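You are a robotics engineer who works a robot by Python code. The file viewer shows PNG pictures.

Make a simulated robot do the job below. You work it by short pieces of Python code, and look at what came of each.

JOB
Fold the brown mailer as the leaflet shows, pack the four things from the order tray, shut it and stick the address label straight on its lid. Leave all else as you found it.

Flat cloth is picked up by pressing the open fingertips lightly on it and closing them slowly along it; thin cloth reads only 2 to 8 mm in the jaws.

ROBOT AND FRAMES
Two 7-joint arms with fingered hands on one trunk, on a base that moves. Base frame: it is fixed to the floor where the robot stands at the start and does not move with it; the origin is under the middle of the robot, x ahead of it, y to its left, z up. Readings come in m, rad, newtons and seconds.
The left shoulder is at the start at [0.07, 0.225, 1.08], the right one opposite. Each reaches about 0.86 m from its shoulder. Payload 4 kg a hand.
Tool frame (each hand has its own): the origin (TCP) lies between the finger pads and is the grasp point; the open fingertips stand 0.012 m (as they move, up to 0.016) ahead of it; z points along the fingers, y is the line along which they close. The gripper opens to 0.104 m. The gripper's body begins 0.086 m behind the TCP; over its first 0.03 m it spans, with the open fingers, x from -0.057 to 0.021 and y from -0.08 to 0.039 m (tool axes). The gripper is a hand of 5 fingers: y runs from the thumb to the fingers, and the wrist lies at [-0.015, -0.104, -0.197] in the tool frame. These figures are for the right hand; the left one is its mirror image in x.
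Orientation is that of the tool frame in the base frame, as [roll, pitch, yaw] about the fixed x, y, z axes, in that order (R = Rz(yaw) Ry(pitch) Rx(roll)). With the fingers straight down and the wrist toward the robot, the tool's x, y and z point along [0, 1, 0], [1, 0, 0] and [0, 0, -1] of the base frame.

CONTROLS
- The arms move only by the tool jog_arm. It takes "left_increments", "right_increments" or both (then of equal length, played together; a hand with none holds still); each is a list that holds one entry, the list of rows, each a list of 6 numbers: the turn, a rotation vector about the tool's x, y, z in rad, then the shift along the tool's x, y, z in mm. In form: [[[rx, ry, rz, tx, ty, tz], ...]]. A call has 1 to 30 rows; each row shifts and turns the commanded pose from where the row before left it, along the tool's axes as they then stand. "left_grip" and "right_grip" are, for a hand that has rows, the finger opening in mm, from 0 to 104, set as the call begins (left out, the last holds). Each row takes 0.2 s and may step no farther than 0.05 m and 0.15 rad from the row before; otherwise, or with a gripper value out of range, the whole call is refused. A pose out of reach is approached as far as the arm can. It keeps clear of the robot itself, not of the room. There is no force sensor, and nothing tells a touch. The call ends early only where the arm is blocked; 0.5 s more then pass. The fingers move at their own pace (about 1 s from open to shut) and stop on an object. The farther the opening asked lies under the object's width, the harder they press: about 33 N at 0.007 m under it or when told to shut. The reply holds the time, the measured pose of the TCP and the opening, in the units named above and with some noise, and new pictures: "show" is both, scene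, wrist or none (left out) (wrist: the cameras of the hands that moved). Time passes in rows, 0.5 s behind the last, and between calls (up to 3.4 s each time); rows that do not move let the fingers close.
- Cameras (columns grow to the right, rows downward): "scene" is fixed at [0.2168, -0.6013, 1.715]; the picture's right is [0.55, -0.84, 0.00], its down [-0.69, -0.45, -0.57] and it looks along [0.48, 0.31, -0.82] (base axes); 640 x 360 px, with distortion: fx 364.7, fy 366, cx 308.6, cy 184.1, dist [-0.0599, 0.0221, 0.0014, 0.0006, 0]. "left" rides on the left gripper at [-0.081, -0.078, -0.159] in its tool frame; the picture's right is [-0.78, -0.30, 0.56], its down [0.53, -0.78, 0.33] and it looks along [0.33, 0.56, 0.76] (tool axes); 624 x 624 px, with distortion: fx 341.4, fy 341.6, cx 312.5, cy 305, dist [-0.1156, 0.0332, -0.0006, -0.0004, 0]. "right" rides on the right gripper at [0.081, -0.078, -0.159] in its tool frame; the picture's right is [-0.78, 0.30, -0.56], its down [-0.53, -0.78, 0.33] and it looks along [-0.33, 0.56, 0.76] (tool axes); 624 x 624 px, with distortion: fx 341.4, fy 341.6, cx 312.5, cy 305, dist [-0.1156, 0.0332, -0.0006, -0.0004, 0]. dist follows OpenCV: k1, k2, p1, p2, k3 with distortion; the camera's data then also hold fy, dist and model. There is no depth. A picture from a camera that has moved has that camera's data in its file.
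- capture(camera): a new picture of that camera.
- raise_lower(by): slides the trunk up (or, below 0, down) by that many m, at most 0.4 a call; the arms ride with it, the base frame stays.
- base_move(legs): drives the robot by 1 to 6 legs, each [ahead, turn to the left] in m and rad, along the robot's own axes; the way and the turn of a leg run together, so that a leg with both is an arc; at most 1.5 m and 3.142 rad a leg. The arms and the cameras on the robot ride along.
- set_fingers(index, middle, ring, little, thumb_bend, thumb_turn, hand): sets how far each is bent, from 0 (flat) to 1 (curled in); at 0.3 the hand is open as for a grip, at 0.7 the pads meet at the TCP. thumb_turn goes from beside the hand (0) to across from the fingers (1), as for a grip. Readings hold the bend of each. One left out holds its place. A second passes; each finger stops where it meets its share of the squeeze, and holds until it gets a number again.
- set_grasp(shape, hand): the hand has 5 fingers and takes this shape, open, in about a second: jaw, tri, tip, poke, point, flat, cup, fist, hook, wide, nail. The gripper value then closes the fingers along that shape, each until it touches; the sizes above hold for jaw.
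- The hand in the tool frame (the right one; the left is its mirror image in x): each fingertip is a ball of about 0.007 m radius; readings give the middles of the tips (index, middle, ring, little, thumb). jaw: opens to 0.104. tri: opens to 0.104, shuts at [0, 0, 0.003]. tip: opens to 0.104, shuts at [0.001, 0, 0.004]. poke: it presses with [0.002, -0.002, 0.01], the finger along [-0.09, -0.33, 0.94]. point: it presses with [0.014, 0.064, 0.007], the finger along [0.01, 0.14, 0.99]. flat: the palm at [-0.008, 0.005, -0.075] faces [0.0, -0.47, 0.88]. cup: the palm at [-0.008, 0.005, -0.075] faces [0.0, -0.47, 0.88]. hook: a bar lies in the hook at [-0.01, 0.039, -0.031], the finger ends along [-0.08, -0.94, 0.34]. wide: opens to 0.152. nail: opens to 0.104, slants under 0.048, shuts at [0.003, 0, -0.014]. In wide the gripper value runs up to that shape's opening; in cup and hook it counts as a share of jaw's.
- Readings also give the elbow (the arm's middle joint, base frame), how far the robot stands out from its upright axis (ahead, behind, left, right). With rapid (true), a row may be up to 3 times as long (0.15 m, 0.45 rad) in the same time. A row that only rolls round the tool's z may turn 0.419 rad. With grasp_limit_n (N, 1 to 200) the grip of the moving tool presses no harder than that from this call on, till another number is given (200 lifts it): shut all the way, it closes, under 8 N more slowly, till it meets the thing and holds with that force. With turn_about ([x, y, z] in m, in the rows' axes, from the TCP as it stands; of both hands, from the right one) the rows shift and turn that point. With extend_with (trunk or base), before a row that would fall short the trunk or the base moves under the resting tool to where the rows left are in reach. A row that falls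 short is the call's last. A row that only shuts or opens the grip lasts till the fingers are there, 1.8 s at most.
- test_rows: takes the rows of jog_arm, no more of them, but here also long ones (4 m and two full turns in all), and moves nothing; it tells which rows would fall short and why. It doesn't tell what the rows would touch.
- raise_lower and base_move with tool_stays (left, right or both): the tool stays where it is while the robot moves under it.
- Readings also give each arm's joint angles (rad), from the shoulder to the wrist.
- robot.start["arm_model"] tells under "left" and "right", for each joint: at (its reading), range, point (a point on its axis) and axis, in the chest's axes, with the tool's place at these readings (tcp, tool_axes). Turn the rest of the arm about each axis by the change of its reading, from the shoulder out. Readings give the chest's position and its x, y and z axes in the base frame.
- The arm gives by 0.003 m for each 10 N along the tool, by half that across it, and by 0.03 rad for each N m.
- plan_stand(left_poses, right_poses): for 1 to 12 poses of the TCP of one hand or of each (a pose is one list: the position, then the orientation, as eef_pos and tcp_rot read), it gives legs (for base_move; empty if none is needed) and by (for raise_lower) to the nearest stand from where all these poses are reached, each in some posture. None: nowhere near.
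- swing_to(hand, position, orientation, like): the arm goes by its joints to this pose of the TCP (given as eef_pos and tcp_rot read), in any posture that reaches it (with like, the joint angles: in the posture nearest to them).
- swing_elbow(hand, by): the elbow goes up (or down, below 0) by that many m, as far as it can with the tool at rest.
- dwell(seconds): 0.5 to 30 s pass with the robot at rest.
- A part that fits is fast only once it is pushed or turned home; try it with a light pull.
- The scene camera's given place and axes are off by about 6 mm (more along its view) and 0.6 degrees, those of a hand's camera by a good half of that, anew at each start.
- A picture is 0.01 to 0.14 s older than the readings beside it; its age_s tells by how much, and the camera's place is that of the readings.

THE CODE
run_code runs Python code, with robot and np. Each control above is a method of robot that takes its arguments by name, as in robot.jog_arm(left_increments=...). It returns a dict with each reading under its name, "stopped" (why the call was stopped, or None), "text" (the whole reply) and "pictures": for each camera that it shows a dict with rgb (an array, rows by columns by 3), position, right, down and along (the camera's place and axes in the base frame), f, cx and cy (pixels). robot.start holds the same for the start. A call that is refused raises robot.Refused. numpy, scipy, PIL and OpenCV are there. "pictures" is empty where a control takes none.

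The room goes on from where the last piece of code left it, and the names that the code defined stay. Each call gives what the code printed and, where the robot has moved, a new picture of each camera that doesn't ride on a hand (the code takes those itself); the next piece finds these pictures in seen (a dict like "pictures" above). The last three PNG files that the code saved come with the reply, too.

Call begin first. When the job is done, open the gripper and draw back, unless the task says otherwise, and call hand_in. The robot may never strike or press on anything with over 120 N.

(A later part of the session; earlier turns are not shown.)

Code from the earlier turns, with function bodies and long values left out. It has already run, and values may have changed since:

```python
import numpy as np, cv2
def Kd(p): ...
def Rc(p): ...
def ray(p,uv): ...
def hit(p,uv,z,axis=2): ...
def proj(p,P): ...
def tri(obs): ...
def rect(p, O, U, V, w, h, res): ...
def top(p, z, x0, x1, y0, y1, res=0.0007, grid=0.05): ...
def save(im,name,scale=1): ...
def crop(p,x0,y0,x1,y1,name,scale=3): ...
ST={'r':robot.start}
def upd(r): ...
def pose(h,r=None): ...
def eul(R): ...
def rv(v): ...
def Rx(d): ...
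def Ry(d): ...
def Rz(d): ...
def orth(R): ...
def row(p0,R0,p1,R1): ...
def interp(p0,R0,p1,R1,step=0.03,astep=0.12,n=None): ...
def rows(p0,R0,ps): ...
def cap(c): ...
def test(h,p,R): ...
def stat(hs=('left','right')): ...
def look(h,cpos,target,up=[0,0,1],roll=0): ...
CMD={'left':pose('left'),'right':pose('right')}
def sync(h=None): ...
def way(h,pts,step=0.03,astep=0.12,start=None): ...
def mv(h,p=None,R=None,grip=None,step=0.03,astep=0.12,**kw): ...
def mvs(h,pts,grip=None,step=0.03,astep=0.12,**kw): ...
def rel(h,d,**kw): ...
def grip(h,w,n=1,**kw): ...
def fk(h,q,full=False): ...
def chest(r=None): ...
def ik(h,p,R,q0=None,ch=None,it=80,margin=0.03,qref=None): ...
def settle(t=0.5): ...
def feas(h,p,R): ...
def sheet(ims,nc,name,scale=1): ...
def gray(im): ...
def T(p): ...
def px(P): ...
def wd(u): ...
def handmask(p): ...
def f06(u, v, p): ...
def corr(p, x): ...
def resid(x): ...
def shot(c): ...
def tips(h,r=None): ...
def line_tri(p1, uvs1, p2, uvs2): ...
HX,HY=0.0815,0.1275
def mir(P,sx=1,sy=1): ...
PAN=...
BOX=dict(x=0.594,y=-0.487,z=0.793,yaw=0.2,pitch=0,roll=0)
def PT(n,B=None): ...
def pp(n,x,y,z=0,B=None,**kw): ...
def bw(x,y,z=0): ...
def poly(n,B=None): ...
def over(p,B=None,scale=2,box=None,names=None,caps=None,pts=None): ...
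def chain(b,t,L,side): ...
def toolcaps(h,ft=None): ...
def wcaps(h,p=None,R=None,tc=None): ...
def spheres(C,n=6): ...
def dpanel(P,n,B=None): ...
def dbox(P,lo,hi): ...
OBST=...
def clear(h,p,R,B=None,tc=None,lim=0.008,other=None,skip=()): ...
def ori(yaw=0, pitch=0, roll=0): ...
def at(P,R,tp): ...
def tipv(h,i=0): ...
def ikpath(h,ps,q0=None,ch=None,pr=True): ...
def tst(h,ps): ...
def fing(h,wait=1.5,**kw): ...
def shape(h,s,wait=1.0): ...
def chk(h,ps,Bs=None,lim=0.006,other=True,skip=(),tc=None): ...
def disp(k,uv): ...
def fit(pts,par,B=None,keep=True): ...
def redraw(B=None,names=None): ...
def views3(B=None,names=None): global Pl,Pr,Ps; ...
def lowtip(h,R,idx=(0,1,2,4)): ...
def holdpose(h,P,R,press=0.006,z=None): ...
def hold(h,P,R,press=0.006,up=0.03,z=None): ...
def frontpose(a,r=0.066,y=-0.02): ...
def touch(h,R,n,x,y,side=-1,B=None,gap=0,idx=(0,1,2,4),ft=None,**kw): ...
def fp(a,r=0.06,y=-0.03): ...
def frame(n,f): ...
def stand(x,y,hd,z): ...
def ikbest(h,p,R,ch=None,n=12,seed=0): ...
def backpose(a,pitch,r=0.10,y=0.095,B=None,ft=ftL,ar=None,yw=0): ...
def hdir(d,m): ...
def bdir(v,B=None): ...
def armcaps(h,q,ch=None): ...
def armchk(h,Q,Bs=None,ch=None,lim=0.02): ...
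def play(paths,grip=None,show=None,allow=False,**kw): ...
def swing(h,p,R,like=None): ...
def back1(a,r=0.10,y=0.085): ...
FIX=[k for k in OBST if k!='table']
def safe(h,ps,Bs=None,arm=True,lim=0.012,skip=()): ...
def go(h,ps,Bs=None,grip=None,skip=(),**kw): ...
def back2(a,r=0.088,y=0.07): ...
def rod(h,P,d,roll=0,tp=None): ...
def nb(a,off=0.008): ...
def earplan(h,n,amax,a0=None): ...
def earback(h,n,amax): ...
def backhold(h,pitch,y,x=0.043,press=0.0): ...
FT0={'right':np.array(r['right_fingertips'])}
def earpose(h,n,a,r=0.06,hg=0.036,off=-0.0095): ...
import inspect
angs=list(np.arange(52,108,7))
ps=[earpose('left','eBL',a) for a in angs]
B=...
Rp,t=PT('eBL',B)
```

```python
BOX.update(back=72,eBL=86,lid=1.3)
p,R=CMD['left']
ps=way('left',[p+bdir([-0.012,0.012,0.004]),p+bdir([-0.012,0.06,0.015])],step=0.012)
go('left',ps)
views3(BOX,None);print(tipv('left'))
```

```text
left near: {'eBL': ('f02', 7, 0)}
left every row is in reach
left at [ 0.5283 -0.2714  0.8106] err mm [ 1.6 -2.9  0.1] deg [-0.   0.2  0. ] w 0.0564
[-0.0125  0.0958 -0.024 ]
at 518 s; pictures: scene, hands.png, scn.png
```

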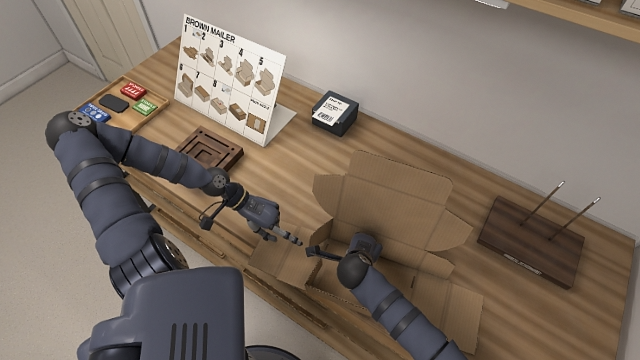

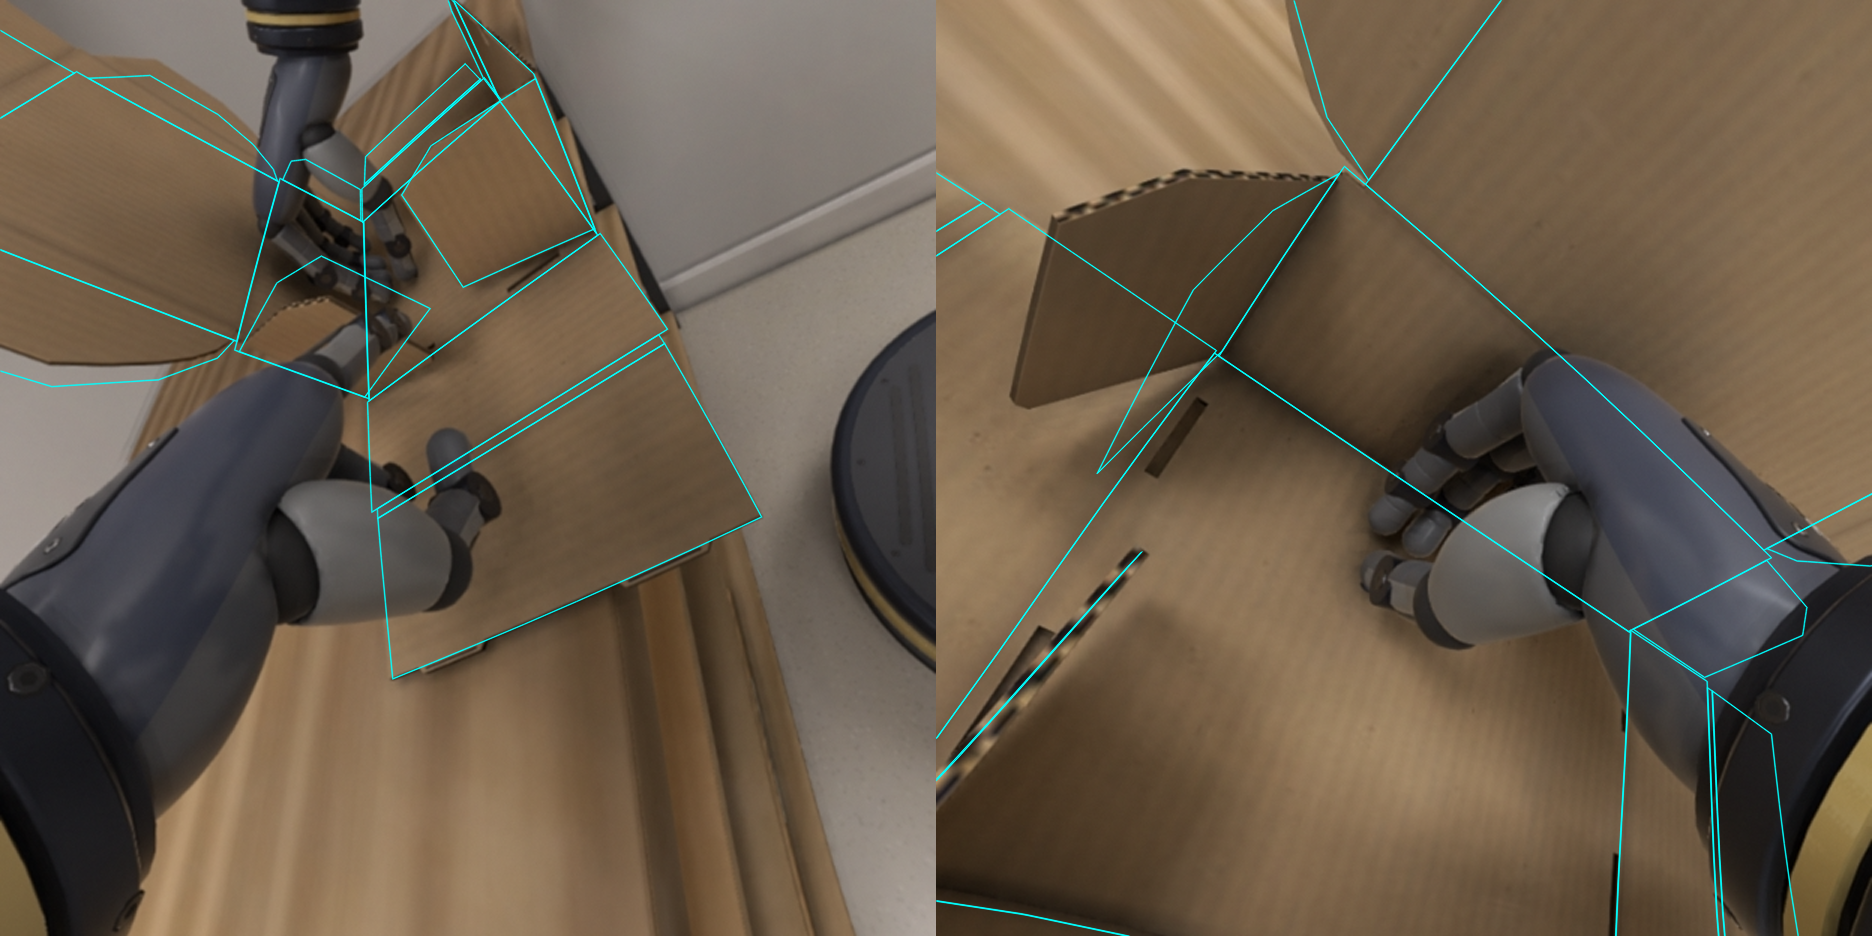

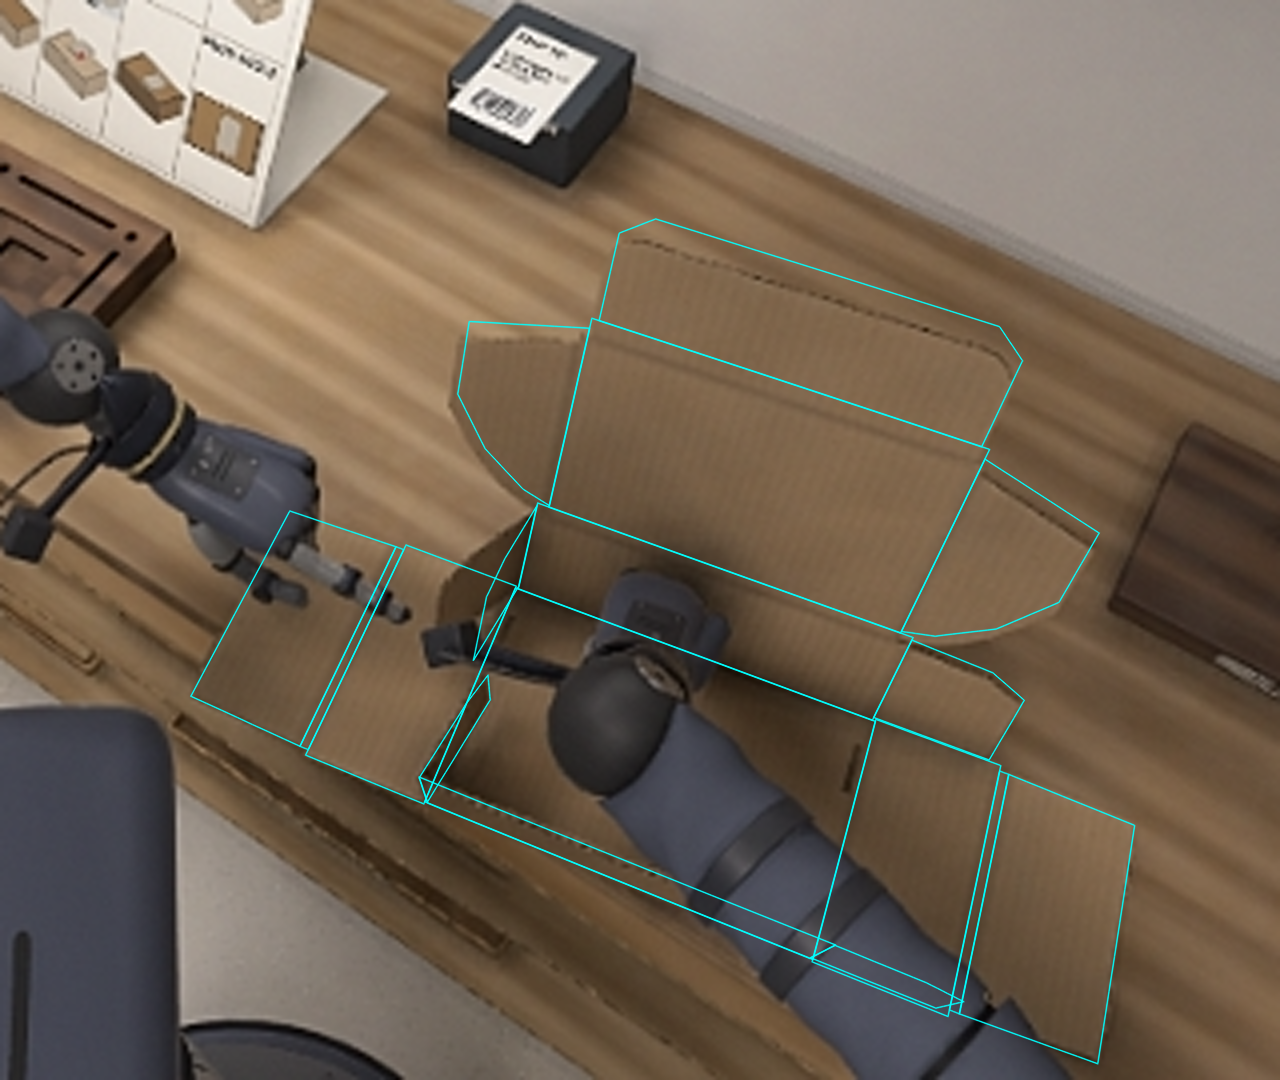

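```python
B=fit([('h',(1058,221),'eBL',(0.146,0.2025)),('h',(1025,407),'eBL',(0.0845,0.2025)),('h',(1343,172),'back',(0.1645,0.1255)),('s',(630,240),'tuck',(0.401,0.095)),('s',(463,340),'wL',(0.291,0.191))],['back','eBL','lid'],BOX,True)
print(BOX)
TP0={'left':np.array([-0.0125,0.0958,-0.024]),'right':np.array([0.0125,0.0958,-0.024])}
def earpose(h,n,a,r=0.047,hg=0.034,off=-0.0095):
    s=1 if n[2]=='L' else -1;f=-1 if n[1]=='F' else 1
    if f<0: dx=np.interp(a,[0,90,140],[0.6,0.15,-0.1])
    else: dx=np.interp(a,[0,45,90,140],[-0.45,-0.35,0.0,0.35])
    return rod(h,pp(n,f*(HX+hg),s*(0.1255+r),off,**{n:a}),[dx,-s,-0.58],tp=TP0[h])
a0=BOX['eBL']
ps=way('left',[earpose('left','eBL',a0,off=-0.025)],step=0.02);Bs=[BOX]*len(ps)
angs=list(np.arange(a0,102,7))
ps+=[earpose('left','eBL',a) for a in angs];Bs+=[dict(BOX,eBL=a) for a in angs]
go('left',ps,Bs);BOX['eBL']=angs[-1]
views3(BOX,None);print(tipv('left'))
```

```text
{'back': 76.7, 'eBL': 64.8, 'lid': 1.1} res [ 0.4 10.9  2.9  3.3  1.3]
{'x': 0.5639, 'y': -0.5436, 'z': 0.793, 'yaw': 10.6, 'pitch': 0, 'roll': 0, 'front': 81.7, 'back': 76.7, 'lid': 1.1, 'wL': 0, 'eFL': 99.9, 'eBL': 64.8}
left near: {'eBL': ('f02', 1, 6)}
left every row is in reach
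[-0.0116  0.0919 -0.0199]
at 520 s; pictures: scene, hands.png, scn.png
```

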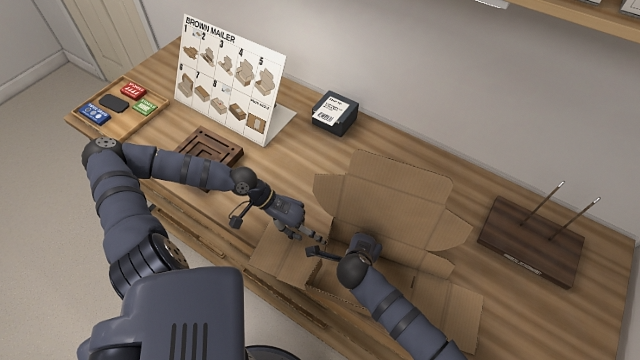

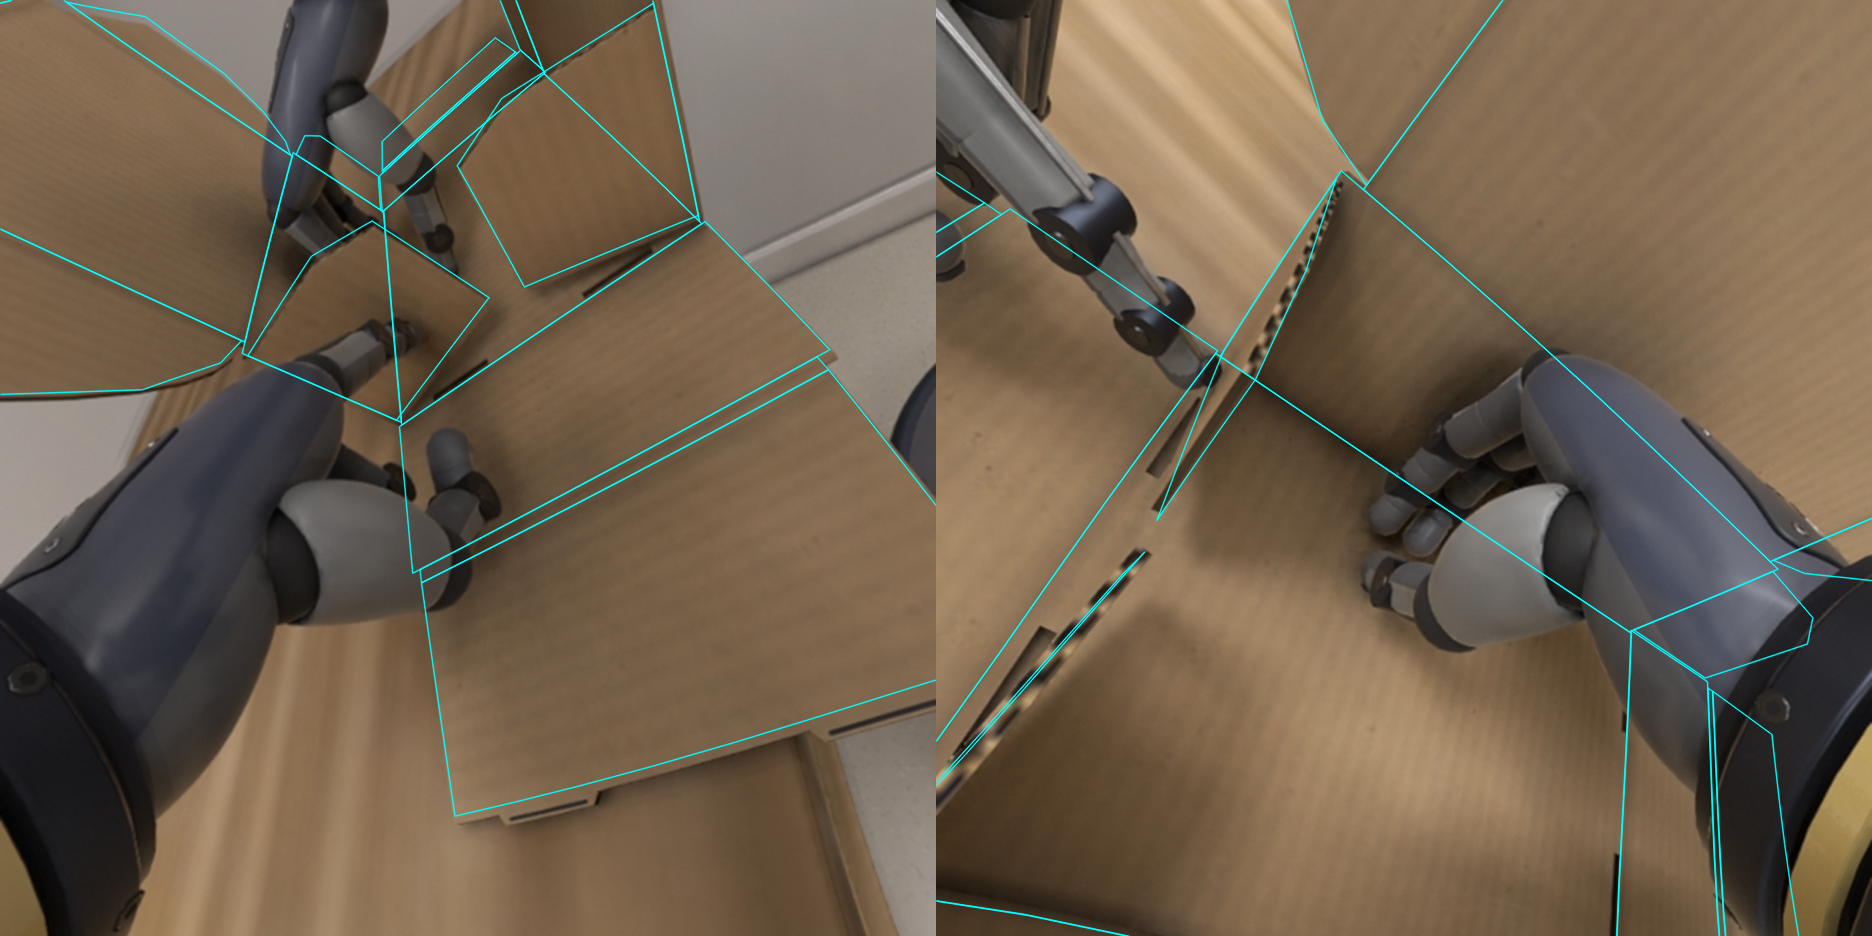

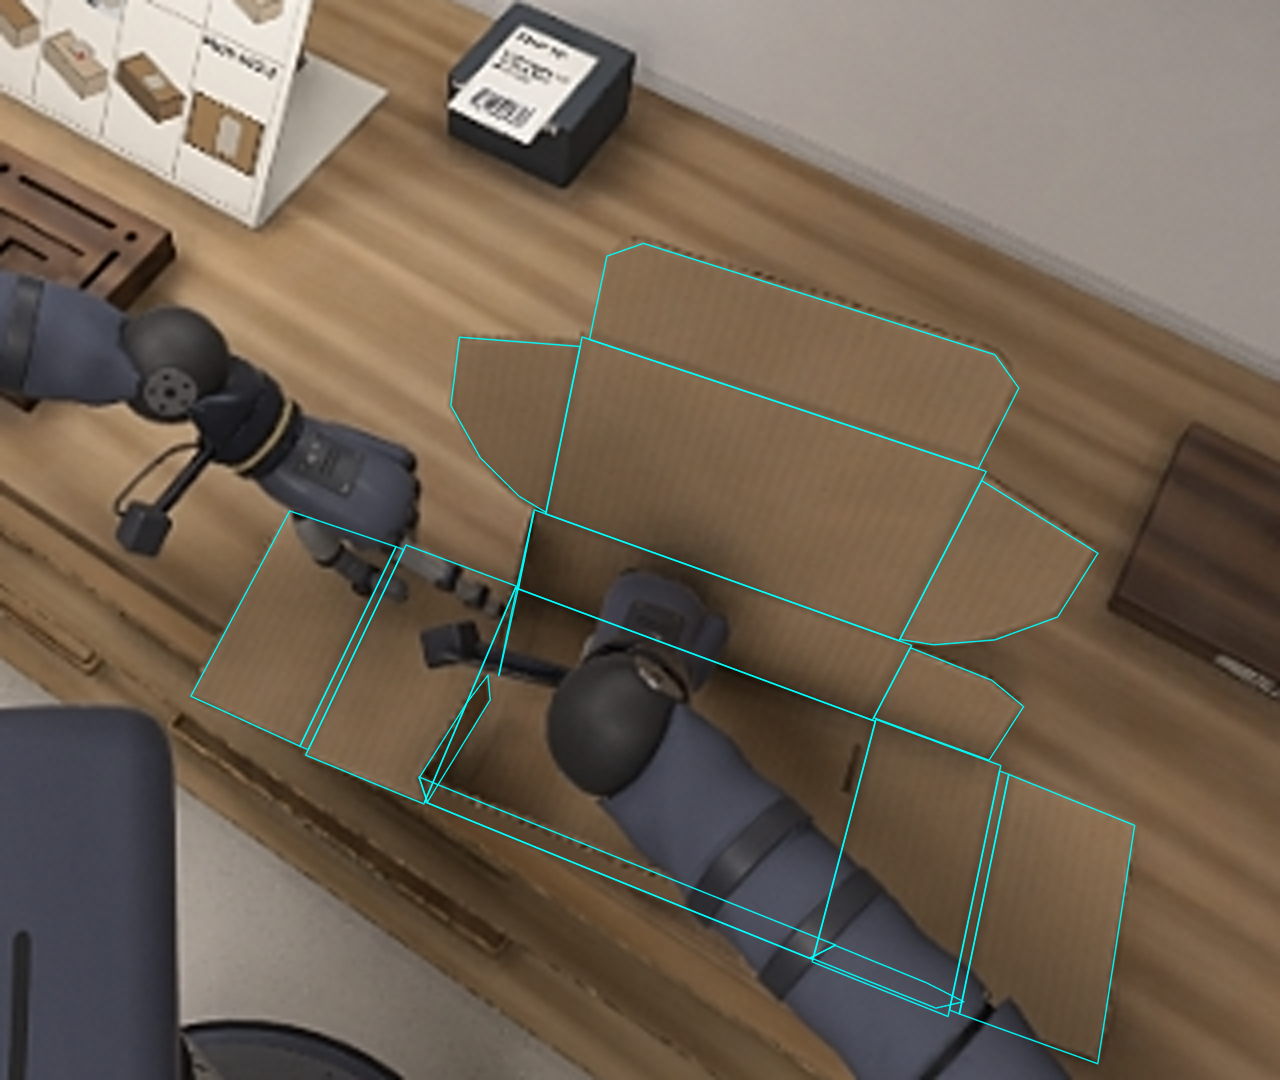

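```python
angs=[106,112,118,124,130]
go('left',[earpose('left','eBL',a) for a in angs],[dict(BOX,eBL=a) for a in angs]);BOX['eBL']=130
Pr=shot('right');Pr1=Pr
ps=earback('left','eBL',130);BOX['eBL']=100
go('left',ps)
views3(BOX,None);save(Pr1['rgb'],'a.png',1)
```

```text
left near: {'eBL': ('f02', 3, 4)}
left every row is in reach
left near: {'eBL': ('f02', -8, 0)}
left every row is in reach
at 525 s; pictures: scene, hands.png, scn.png, a.png
```

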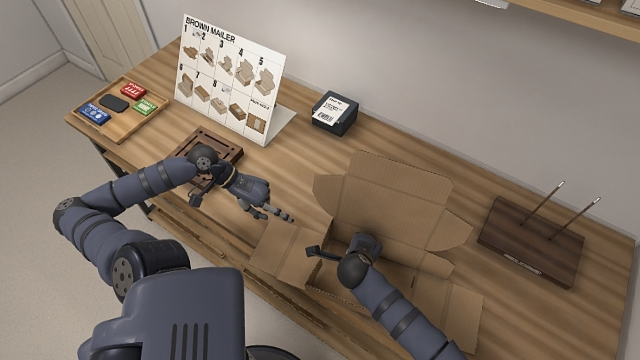

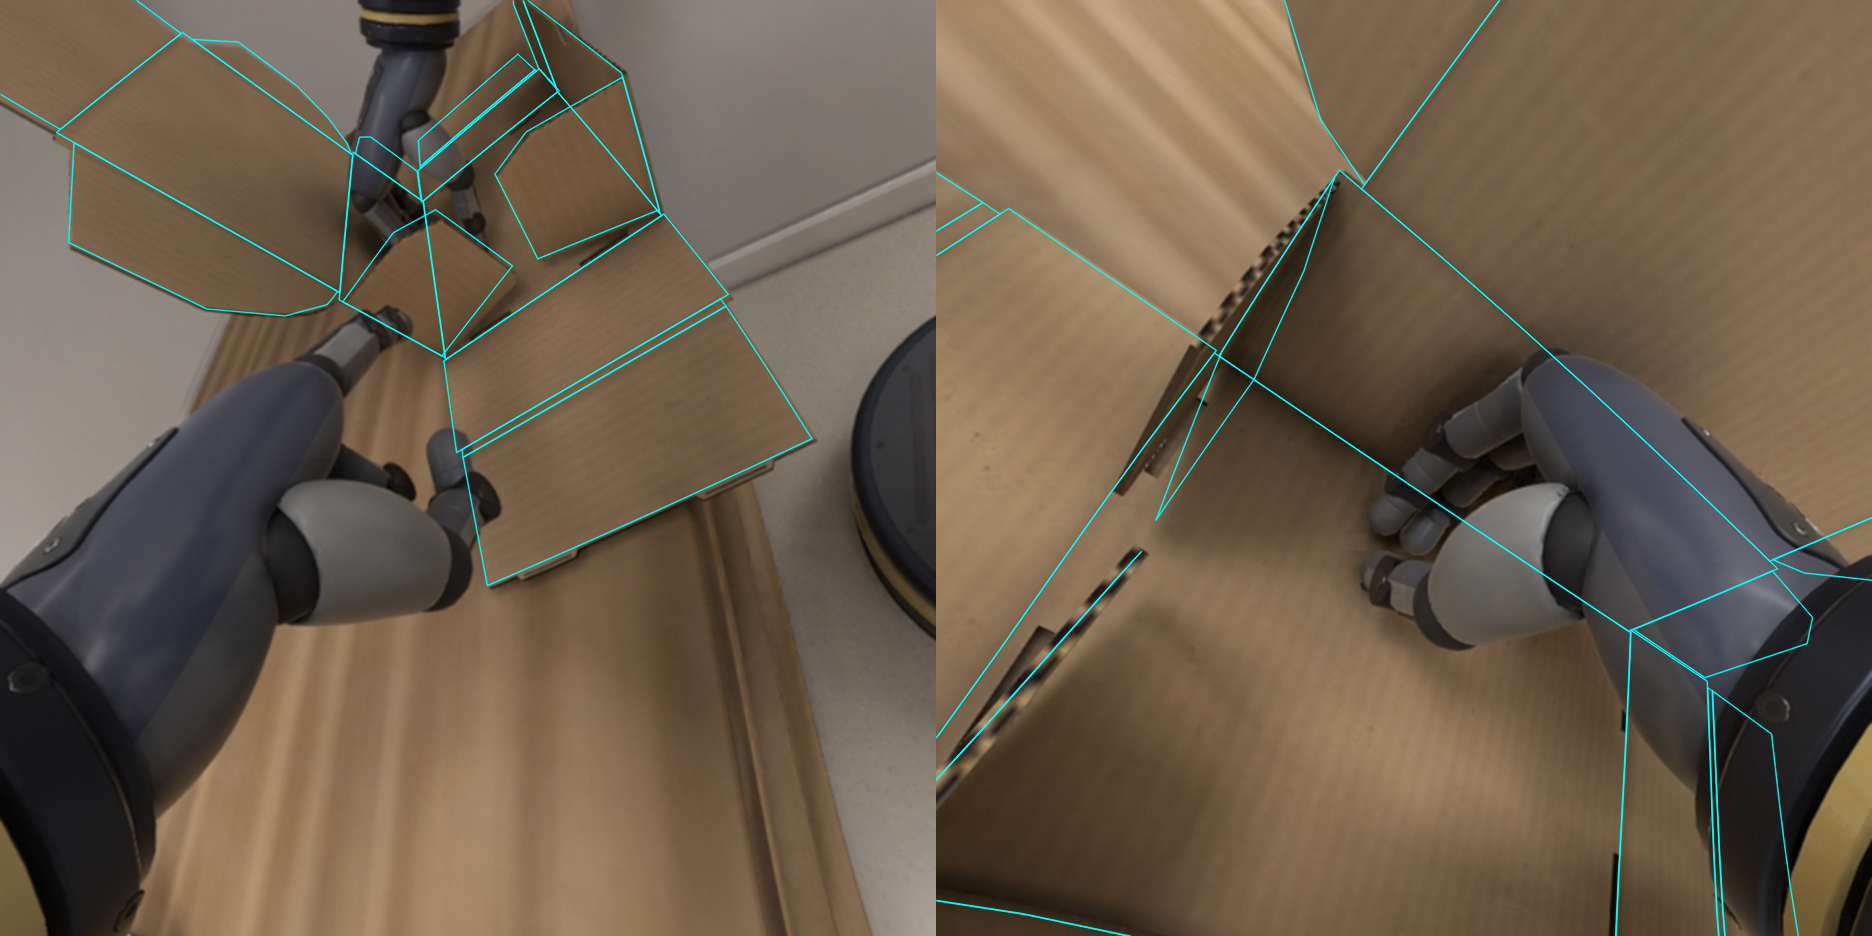

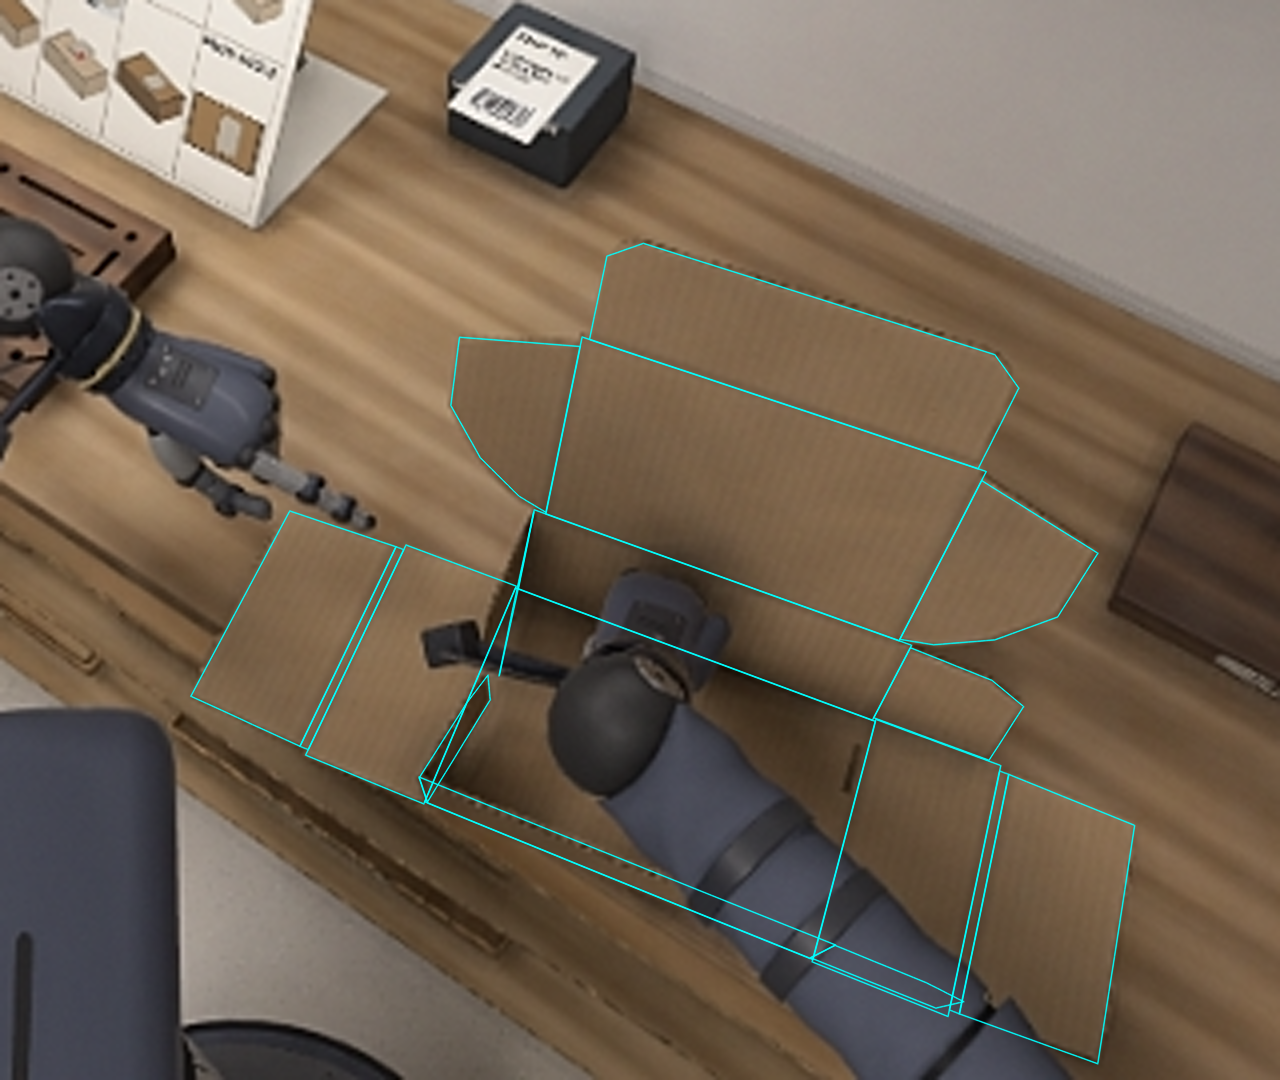

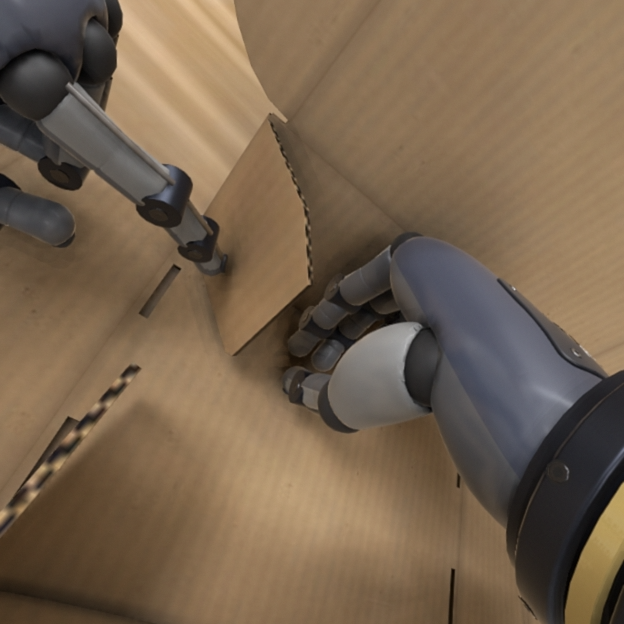

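```python
BOX['eBL']=90
import types
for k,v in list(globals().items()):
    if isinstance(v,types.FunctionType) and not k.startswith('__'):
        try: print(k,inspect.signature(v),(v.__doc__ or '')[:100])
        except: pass
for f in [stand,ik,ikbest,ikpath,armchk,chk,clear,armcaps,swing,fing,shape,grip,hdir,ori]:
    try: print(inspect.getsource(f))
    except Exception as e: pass
print(OBST);print(FIX)
print(ST['r']['text'])
```

```text
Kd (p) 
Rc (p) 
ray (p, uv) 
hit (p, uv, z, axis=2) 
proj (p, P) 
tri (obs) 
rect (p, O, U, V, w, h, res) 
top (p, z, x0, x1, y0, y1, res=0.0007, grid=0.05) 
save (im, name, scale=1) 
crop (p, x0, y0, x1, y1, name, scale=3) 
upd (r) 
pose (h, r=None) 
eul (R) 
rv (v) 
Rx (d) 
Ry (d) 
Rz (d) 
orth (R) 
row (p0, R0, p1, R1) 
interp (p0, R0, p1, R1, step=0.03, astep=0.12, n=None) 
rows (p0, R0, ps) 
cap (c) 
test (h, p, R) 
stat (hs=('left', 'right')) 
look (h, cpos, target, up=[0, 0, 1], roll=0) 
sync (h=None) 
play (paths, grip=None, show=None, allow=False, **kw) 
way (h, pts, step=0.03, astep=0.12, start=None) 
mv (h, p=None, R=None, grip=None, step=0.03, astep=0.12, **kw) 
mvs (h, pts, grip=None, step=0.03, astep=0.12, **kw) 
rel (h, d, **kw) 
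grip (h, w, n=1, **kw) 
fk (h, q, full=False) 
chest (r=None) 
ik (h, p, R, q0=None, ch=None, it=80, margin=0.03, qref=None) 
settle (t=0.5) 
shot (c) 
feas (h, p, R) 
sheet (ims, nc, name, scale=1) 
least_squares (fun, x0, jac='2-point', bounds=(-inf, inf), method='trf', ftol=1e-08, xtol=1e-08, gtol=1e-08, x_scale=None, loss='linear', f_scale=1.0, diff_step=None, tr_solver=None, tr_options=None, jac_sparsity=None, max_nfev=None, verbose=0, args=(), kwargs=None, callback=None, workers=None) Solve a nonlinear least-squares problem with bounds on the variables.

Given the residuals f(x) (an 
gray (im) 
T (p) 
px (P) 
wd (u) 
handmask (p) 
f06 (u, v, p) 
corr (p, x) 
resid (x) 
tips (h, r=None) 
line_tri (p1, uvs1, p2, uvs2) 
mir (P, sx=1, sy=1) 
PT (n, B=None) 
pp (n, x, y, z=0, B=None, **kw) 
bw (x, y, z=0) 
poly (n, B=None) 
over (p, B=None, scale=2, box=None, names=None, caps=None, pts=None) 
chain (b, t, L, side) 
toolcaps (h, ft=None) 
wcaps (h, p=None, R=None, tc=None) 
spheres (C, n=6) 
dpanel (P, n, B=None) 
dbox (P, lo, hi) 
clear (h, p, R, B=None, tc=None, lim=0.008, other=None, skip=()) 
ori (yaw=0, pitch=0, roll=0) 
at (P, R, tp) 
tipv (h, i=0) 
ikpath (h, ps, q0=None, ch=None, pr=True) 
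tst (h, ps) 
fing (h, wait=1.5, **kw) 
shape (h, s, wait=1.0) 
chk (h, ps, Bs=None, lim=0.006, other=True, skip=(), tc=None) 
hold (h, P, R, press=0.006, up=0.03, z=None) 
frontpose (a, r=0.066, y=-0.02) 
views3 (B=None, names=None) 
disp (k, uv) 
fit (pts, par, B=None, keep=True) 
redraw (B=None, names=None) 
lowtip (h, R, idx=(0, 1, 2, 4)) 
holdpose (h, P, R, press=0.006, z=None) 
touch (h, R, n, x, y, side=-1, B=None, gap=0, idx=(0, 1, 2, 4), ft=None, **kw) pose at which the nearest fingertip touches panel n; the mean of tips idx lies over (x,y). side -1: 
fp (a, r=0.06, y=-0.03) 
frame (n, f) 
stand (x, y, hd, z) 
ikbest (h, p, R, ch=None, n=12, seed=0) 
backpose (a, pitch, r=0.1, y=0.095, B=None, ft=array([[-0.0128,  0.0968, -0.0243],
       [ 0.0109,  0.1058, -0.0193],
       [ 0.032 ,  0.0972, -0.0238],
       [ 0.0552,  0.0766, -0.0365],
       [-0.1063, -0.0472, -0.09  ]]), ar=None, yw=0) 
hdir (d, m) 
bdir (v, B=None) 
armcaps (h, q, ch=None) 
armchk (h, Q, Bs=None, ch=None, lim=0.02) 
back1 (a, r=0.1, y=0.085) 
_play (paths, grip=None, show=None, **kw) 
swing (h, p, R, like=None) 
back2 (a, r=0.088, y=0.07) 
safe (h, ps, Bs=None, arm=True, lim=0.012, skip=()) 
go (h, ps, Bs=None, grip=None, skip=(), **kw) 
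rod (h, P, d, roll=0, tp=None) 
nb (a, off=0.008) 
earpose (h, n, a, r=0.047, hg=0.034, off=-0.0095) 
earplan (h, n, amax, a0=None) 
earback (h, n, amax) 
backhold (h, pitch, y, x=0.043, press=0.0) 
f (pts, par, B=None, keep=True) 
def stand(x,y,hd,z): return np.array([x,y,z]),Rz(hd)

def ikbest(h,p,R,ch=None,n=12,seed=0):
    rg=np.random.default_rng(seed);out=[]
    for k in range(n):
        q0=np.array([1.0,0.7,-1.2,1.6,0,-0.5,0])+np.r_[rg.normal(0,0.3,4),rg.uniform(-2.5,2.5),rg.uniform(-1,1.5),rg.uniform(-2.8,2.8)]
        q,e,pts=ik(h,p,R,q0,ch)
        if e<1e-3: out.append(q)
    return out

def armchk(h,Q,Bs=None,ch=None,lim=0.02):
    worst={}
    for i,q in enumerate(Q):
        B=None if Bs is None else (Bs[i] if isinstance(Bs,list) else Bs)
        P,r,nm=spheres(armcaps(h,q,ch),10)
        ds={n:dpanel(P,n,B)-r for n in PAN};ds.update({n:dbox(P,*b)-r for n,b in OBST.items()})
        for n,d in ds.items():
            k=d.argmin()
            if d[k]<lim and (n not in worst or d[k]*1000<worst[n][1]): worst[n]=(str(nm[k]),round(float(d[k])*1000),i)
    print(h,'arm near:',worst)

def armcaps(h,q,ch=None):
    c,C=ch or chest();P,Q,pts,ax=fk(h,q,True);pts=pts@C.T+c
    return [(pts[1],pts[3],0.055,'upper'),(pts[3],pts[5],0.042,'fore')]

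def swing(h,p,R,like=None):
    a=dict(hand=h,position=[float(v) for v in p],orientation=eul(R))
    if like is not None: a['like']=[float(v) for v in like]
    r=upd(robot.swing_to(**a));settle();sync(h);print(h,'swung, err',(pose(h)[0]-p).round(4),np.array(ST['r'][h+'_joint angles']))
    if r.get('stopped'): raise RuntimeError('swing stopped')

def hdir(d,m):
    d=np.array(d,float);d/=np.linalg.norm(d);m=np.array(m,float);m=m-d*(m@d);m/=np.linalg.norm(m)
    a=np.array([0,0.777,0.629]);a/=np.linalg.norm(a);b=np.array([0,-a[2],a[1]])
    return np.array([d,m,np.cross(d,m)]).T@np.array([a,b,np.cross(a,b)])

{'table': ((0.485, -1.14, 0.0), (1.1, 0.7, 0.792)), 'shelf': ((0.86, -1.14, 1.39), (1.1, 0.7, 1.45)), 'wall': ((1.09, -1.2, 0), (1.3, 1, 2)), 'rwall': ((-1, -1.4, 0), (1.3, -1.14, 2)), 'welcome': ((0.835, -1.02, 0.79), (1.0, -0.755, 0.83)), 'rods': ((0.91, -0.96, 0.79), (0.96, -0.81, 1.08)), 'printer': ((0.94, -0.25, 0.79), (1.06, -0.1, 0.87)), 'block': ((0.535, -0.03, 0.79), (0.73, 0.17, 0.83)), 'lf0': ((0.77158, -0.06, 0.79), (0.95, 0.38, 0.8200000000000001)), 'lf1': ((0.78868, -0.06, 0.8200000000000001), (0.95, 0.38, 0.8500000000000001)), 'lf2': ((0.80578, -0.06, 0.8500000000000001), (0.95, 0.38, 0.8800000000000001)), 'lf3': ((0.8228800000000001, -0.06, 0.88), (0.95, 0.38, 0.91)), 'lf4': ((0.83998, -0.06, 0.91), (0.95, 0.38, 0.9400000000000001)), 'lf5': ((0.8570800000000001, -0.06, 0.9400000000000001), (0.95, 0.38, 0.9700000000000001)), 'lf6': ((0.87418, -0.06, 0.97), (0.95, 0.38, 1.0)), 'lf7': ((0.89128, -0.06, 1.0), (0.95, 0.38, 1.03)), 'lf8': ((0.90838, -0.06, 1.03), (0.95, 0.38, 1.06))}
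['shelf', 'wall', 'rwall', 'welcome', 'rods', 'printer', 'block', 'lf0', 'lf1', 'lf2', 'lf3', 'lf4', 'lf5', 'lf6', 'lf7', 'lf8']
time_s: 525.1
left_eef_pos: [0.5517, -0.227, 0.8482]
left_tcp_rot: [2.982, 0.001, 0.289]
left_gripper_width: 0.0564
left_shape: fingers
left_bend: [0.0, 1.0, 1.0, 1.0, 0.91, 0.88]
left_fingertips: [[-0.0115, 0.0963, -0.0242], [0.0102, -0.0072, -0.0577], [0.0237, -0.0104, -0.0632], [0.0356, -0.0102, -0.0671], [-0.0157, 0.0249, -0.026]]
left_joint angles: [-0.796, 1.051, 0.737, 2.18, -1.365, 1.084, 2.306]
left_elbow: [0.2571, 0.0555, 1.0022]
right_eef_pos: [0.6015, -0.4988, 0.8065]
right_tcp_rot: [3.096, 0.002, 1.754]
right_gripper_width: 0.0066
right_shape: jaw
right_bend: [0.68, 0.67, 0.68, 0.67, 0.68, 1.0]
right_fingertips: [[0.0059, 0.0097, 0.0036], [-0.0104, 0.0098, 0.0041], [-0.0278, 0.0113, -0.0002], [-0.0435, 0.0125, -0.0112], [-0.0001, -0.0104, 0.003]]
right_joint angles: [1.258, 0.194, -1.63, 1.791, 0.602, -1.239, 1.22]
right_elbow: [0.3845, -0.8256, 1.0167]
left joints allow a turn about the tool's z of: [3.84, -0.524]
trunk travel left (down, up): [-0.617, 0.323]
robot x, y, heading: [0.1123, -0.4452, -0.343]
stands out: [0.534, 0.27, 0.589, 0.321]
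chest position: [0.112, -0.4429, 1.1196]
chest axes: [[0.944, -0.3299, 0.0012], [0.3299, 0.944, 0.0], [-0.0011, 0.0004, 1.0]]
at 525 s; pictures: none, as the robot has not moved
```

```python
JR={h:np.array([j['range'] for j in robot.start['arm_model'][h]['joints']]) if isinstance(robot.start['arm_model'][h],dict) and 'joints' in robot.start['arm_model'][h] else None for h in ('left','right')}
print(JR['left'] if JR['left'] is not None else robot.start['arm_model']['left'])
FJ={'right':np.array([[0.0059, 0.0097, 0.0036], [-0.0104, 0.0098, 0.0041], [-0.0278, 0.0113, -0.0002], [-0.0435, 0.0125, -0.0112], [-0.0001, -0.0104, 0.003]])}
FJ['left']=FJ['right']*[-1,1,1]
FT0.update(FJ)
def evalpath(h,ps,ch,n=8):
    best=None
    for q in ikbest(h,*ps[0],ch=ch,n=n):
        e,m,Q=ikpath(h,ps,q0=q,ch=ch,pr=False)
        e=np.max(e);m=np.min(m)
        if e>2e-3: continue
        wd_=[np.linalg.norm(fk(h,x,True)[2][5]-fk(h,x,True)[2][1]) for x in Q]
        if best is None or m>best[0]: best=(round(float(m),2),round(min(wd_),2),round(max(wd_),2),np.round(Q[0],2),np.round(Q[-1],2))
    return best
pR=[earpose('right','eFR',a) for a in (0,30,60,90,115,138)]
pR2=[earpose('right','eBR',a) for a in (0,30,60,90,115,138)]
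pL=[backhold('left',0,-0.03,-0.022)];pL2=[backhold('left',0,-0.035,0.05)]
import time;t0=time.time()
for st in [(0.112,-0.445,-19.6),(0.13,-0.6,0),(0.13,-0.65,15),(0.14,-0.72,25),(0.15,-0.78,35)]:
    ch=stand(*st,1.12);print(st)
    for h,ps in (('right',pR),('right',pR2),('left',pL),('left',pL2)): print('  ',h,evalpath(h,ps,ch,5))
print(time.time()-t0)
```

```text
{'at': [1.42768, 0.2351, -0.96761, 1.81916, 0.8402, -2.0101, 1.17059], 'range': [[-1.15192, 2.96706], [-0.40143, 2.56563], [-2.56563, 2.56563], [0.03491, 2.51327], [-2.86234, 2.86234], [-2.00713, 2.00713], [-3.00197, 3.00197]], 'point': [[0.0699, 0.1552, 0.0], [0.0699, 0.2252, 0.0], [0.1651, 0.2482, -0.0137], [0.3929, 0.286, -0.035], [0.4155, 0.2039, 0.0196], [0.4209, 0.0282, 0.136], [0.454, 0.0282, 0.0921]], 'axis': [[0.0, -1.0, 0.0002], [0.1426, 0.0002, 0.9898], [-0.9626, -0.2329, 0.1387], [0.0134, -0.5518, -0.8339], [-0.0258, 0.8335, -0.5519], [-0.7355, -0.3898, -0.5542], [-0.6018, 0.0, 0.7986]], 'slides': [False, False, False, False, False, False, False], 'tcp': [0.5253, 0.0132, -0.0613], 'tool_axes': [[-0.0002, 1.0, -0.0001], [1.0, 0.0002, 0.0], [0.0, -0.0001, -1.0]]}
(0.112, -0.445, -19.6)
   right (0.58, np.float64(0.47), np.float64(0.57), array([ 1.49,  1.06, -1.99,  1.61, -0.6 ,  0.83,  1.52]), array([ 1.48,  0.49, -1.93,  1.09, -0.62,  1.32,  1.27]))
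   right None
   left (0.35, np.float64(0.39), np.float64(0.39), array([ 1.6 ,  0.16, -1.98,  1.95, -2.15,  1.66, -0.74]), array([ 1.6 ,  0.16, -1.98,  1.95, -2.15,  1.66, -0.74]))
   left (0.49, np.float64(0.42), np.float64(0.42), array([ 1.63,  0.25, -2.01,  1.82, -2.17,  1.52, -0.91]), array([ 1.63,  0.25, -2.01,  1.82, -2.17,  1.52, -0.91]))
(0.13, -0.6, 0)
   right (0.32, np.float64(0.33), np.float64(0.45), array([ 1.26,  1.46, -1.88,  2.2 , -1.18,  0.39,  2.12]), array([ 1.35,  0.89, -1.73,  1.72, -0.93,  0.94,  1.77]))
   right None
   left (0.35, np.float64(0.34), np.float64(0.34), array([ 1.59,  0.25, -2.01,  2.17, -2.34,  1.59, -0.9 ]), array([ 1.59,  0.25, -2.01,  2.17, -2.34,  1.59, -0.9 ]))
   left (0.53, np.float64(0.38), np.float64(0.38), array([ 1.63,  0.3 , -2.02,  1.98, -2.31,  1.41, -1.08]), array([ 1.63,  0.3 , -2.02,  1.98, -2.31,  1.41, -1.08]))
(0.13, -0.65, 15)
   right (0.14, np.float64(0.28), np.float64(0.39), array([ 0.79,  1.71, -1.61,  2.37, -1.44,  0.12,  2.36]), array([ 1.05,  1.19, -1.43,  1.94, -1.12,  0.86,  1.97]))
   right (0.39, np.float64(0.4), np.float64(0.61), array([ 1.21,  0.62, -1.35,  0.72, -0.96,  1.62,  1.24]), array([ 1.08,  1.18, -1.45,  1.91, -1.33,  0.6 ,  2.4 ]))
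   left (0.44, np.float64(0.36), np.float64(0.36), array([ 1.61,  0.14, -2.01,  2.08, -2.37,  1.43, -1.09]), array([ 1.61,  0.14, -2.01,  2.08, -2.37,  1.43, -1.09]))
   left (0.54, np.float64(0.42), np.float64(0.42), array([ 1.65,  0.14, -2.02,  1.85, -2.3 ,  1.25, -1.25]), array([ 1.65,  0.14, -2.02,  1.85, -2.3 ,  1.25, -1.25]))
(0.14, -0.72, 25)
   right None
   right (0.23, np.float64(0.36), np.float64(0.57), array([ 1.03,  0.85, -1.14,  1.06, -1.04,  1.48,  1.44]), array([ 0.85,  1.27, -1.26,  2.06, -1.65,  0.54,  2.77]))
   left (0.44, np.float64(0.36), np.float64(0.36), array([ 1.63,  0.19, -2.02,  2.08, -2.42,  1.29, -1.25]), array([ 1.63,  0.19, -2.02,  2.08, -2.42,  1.29, -1.25]))
   left (0.53, np.float64(0.42), np.float64(0.42), array([ 1.66,  0.14, -2.03,  1.82, -2.32,  1.12, -1.4 ]), array([ 1.66,  0.14, -2.03,  1.82, -2.32,  1.12, -1.4 ]))
(0.15, -0.78, 35)
   right None
   right (0.03, np.float64(0.33), np.float64(0.54), array([ 1.42,  1.07, -1.88,  1.27, -0.57,  1.14,  1.34]), array([ 0.09,  1.18, -0.43,  2.17, -1.95,  0.72,  2.97]))
   left (0.33, np.float64(0.38), np.float64(0.38), array([ 1.86,  0.06, -2.24,  2.02, -2.38,  0.95, -1.19]), array([ 1.86,  0.06, -2.24,  2.02, -2.38,  0.95, -1.19]))
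   left (0.31, np.float64(0.44), np.float64(0.44), array([ 1.15,  0.2 , -1.48,  1.74, -2.55,  1.34, -2.01]), array([ 1.15,  0.2 , -1.48,  1.74, -2.55,  1.34, -2.01]))
6.375029563903809
at 525 s; pictures: none, as the robot has not moved
```

```python
p,R=CMD['left'];go('left',way('left',[p+[-0.02,0.03,0.14]]))
p,R=CMD['right']
go('right',way('right',[p+bdir([0,0,0.012]),p+bdir([-0.03,0,0.03]),p+bdir([-0.05,-0.02,0.12])],step=0.015))
def pinchpose(h,y=0.0,hg=0.052,yw=0,pitch=0):
    return pp('front',-(HX+hg),y,-0.001),Rz(BOX['yaw'])@ori(yw,pitch)
P,R=pinchpose('right',0.01)
go('right',way('right',[(P+[0,0,0.07],R)]),grip=50)
views3(BOX,None);stat()
```

```text
left near: {}
left every row is in reach
right near: {'floor': ('t2', 3, 0), 'back': ('f10', 6, 0), 'table': ('t2', 5, 0)}
right every row is in reach
right near: {}
right every row is in reach
left [ 0.5318 -0.1979  0.9877] [2.982 0.003 0.289] w 0.0564 q [-0.749  1.077  1.203  2.215 -1.129  1.452  2.51 ] elb [0.2664, 0.059, 1.0159]
right [ 0.4719 -0.5498  0.9136] [3.137 0.006 1.754] w 0.0492 q [ 1.403  0.422 -1.466  2.351  0.846 -1.574  1.349] elb [0.3537, -0.8878, 1.071]
t 530.3 base [0.1123, -0.4452, -0.343] chest [0.1128, -0.445, 1.1215]
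at 530 s; pictures: scene, hands.png, scn.png
```

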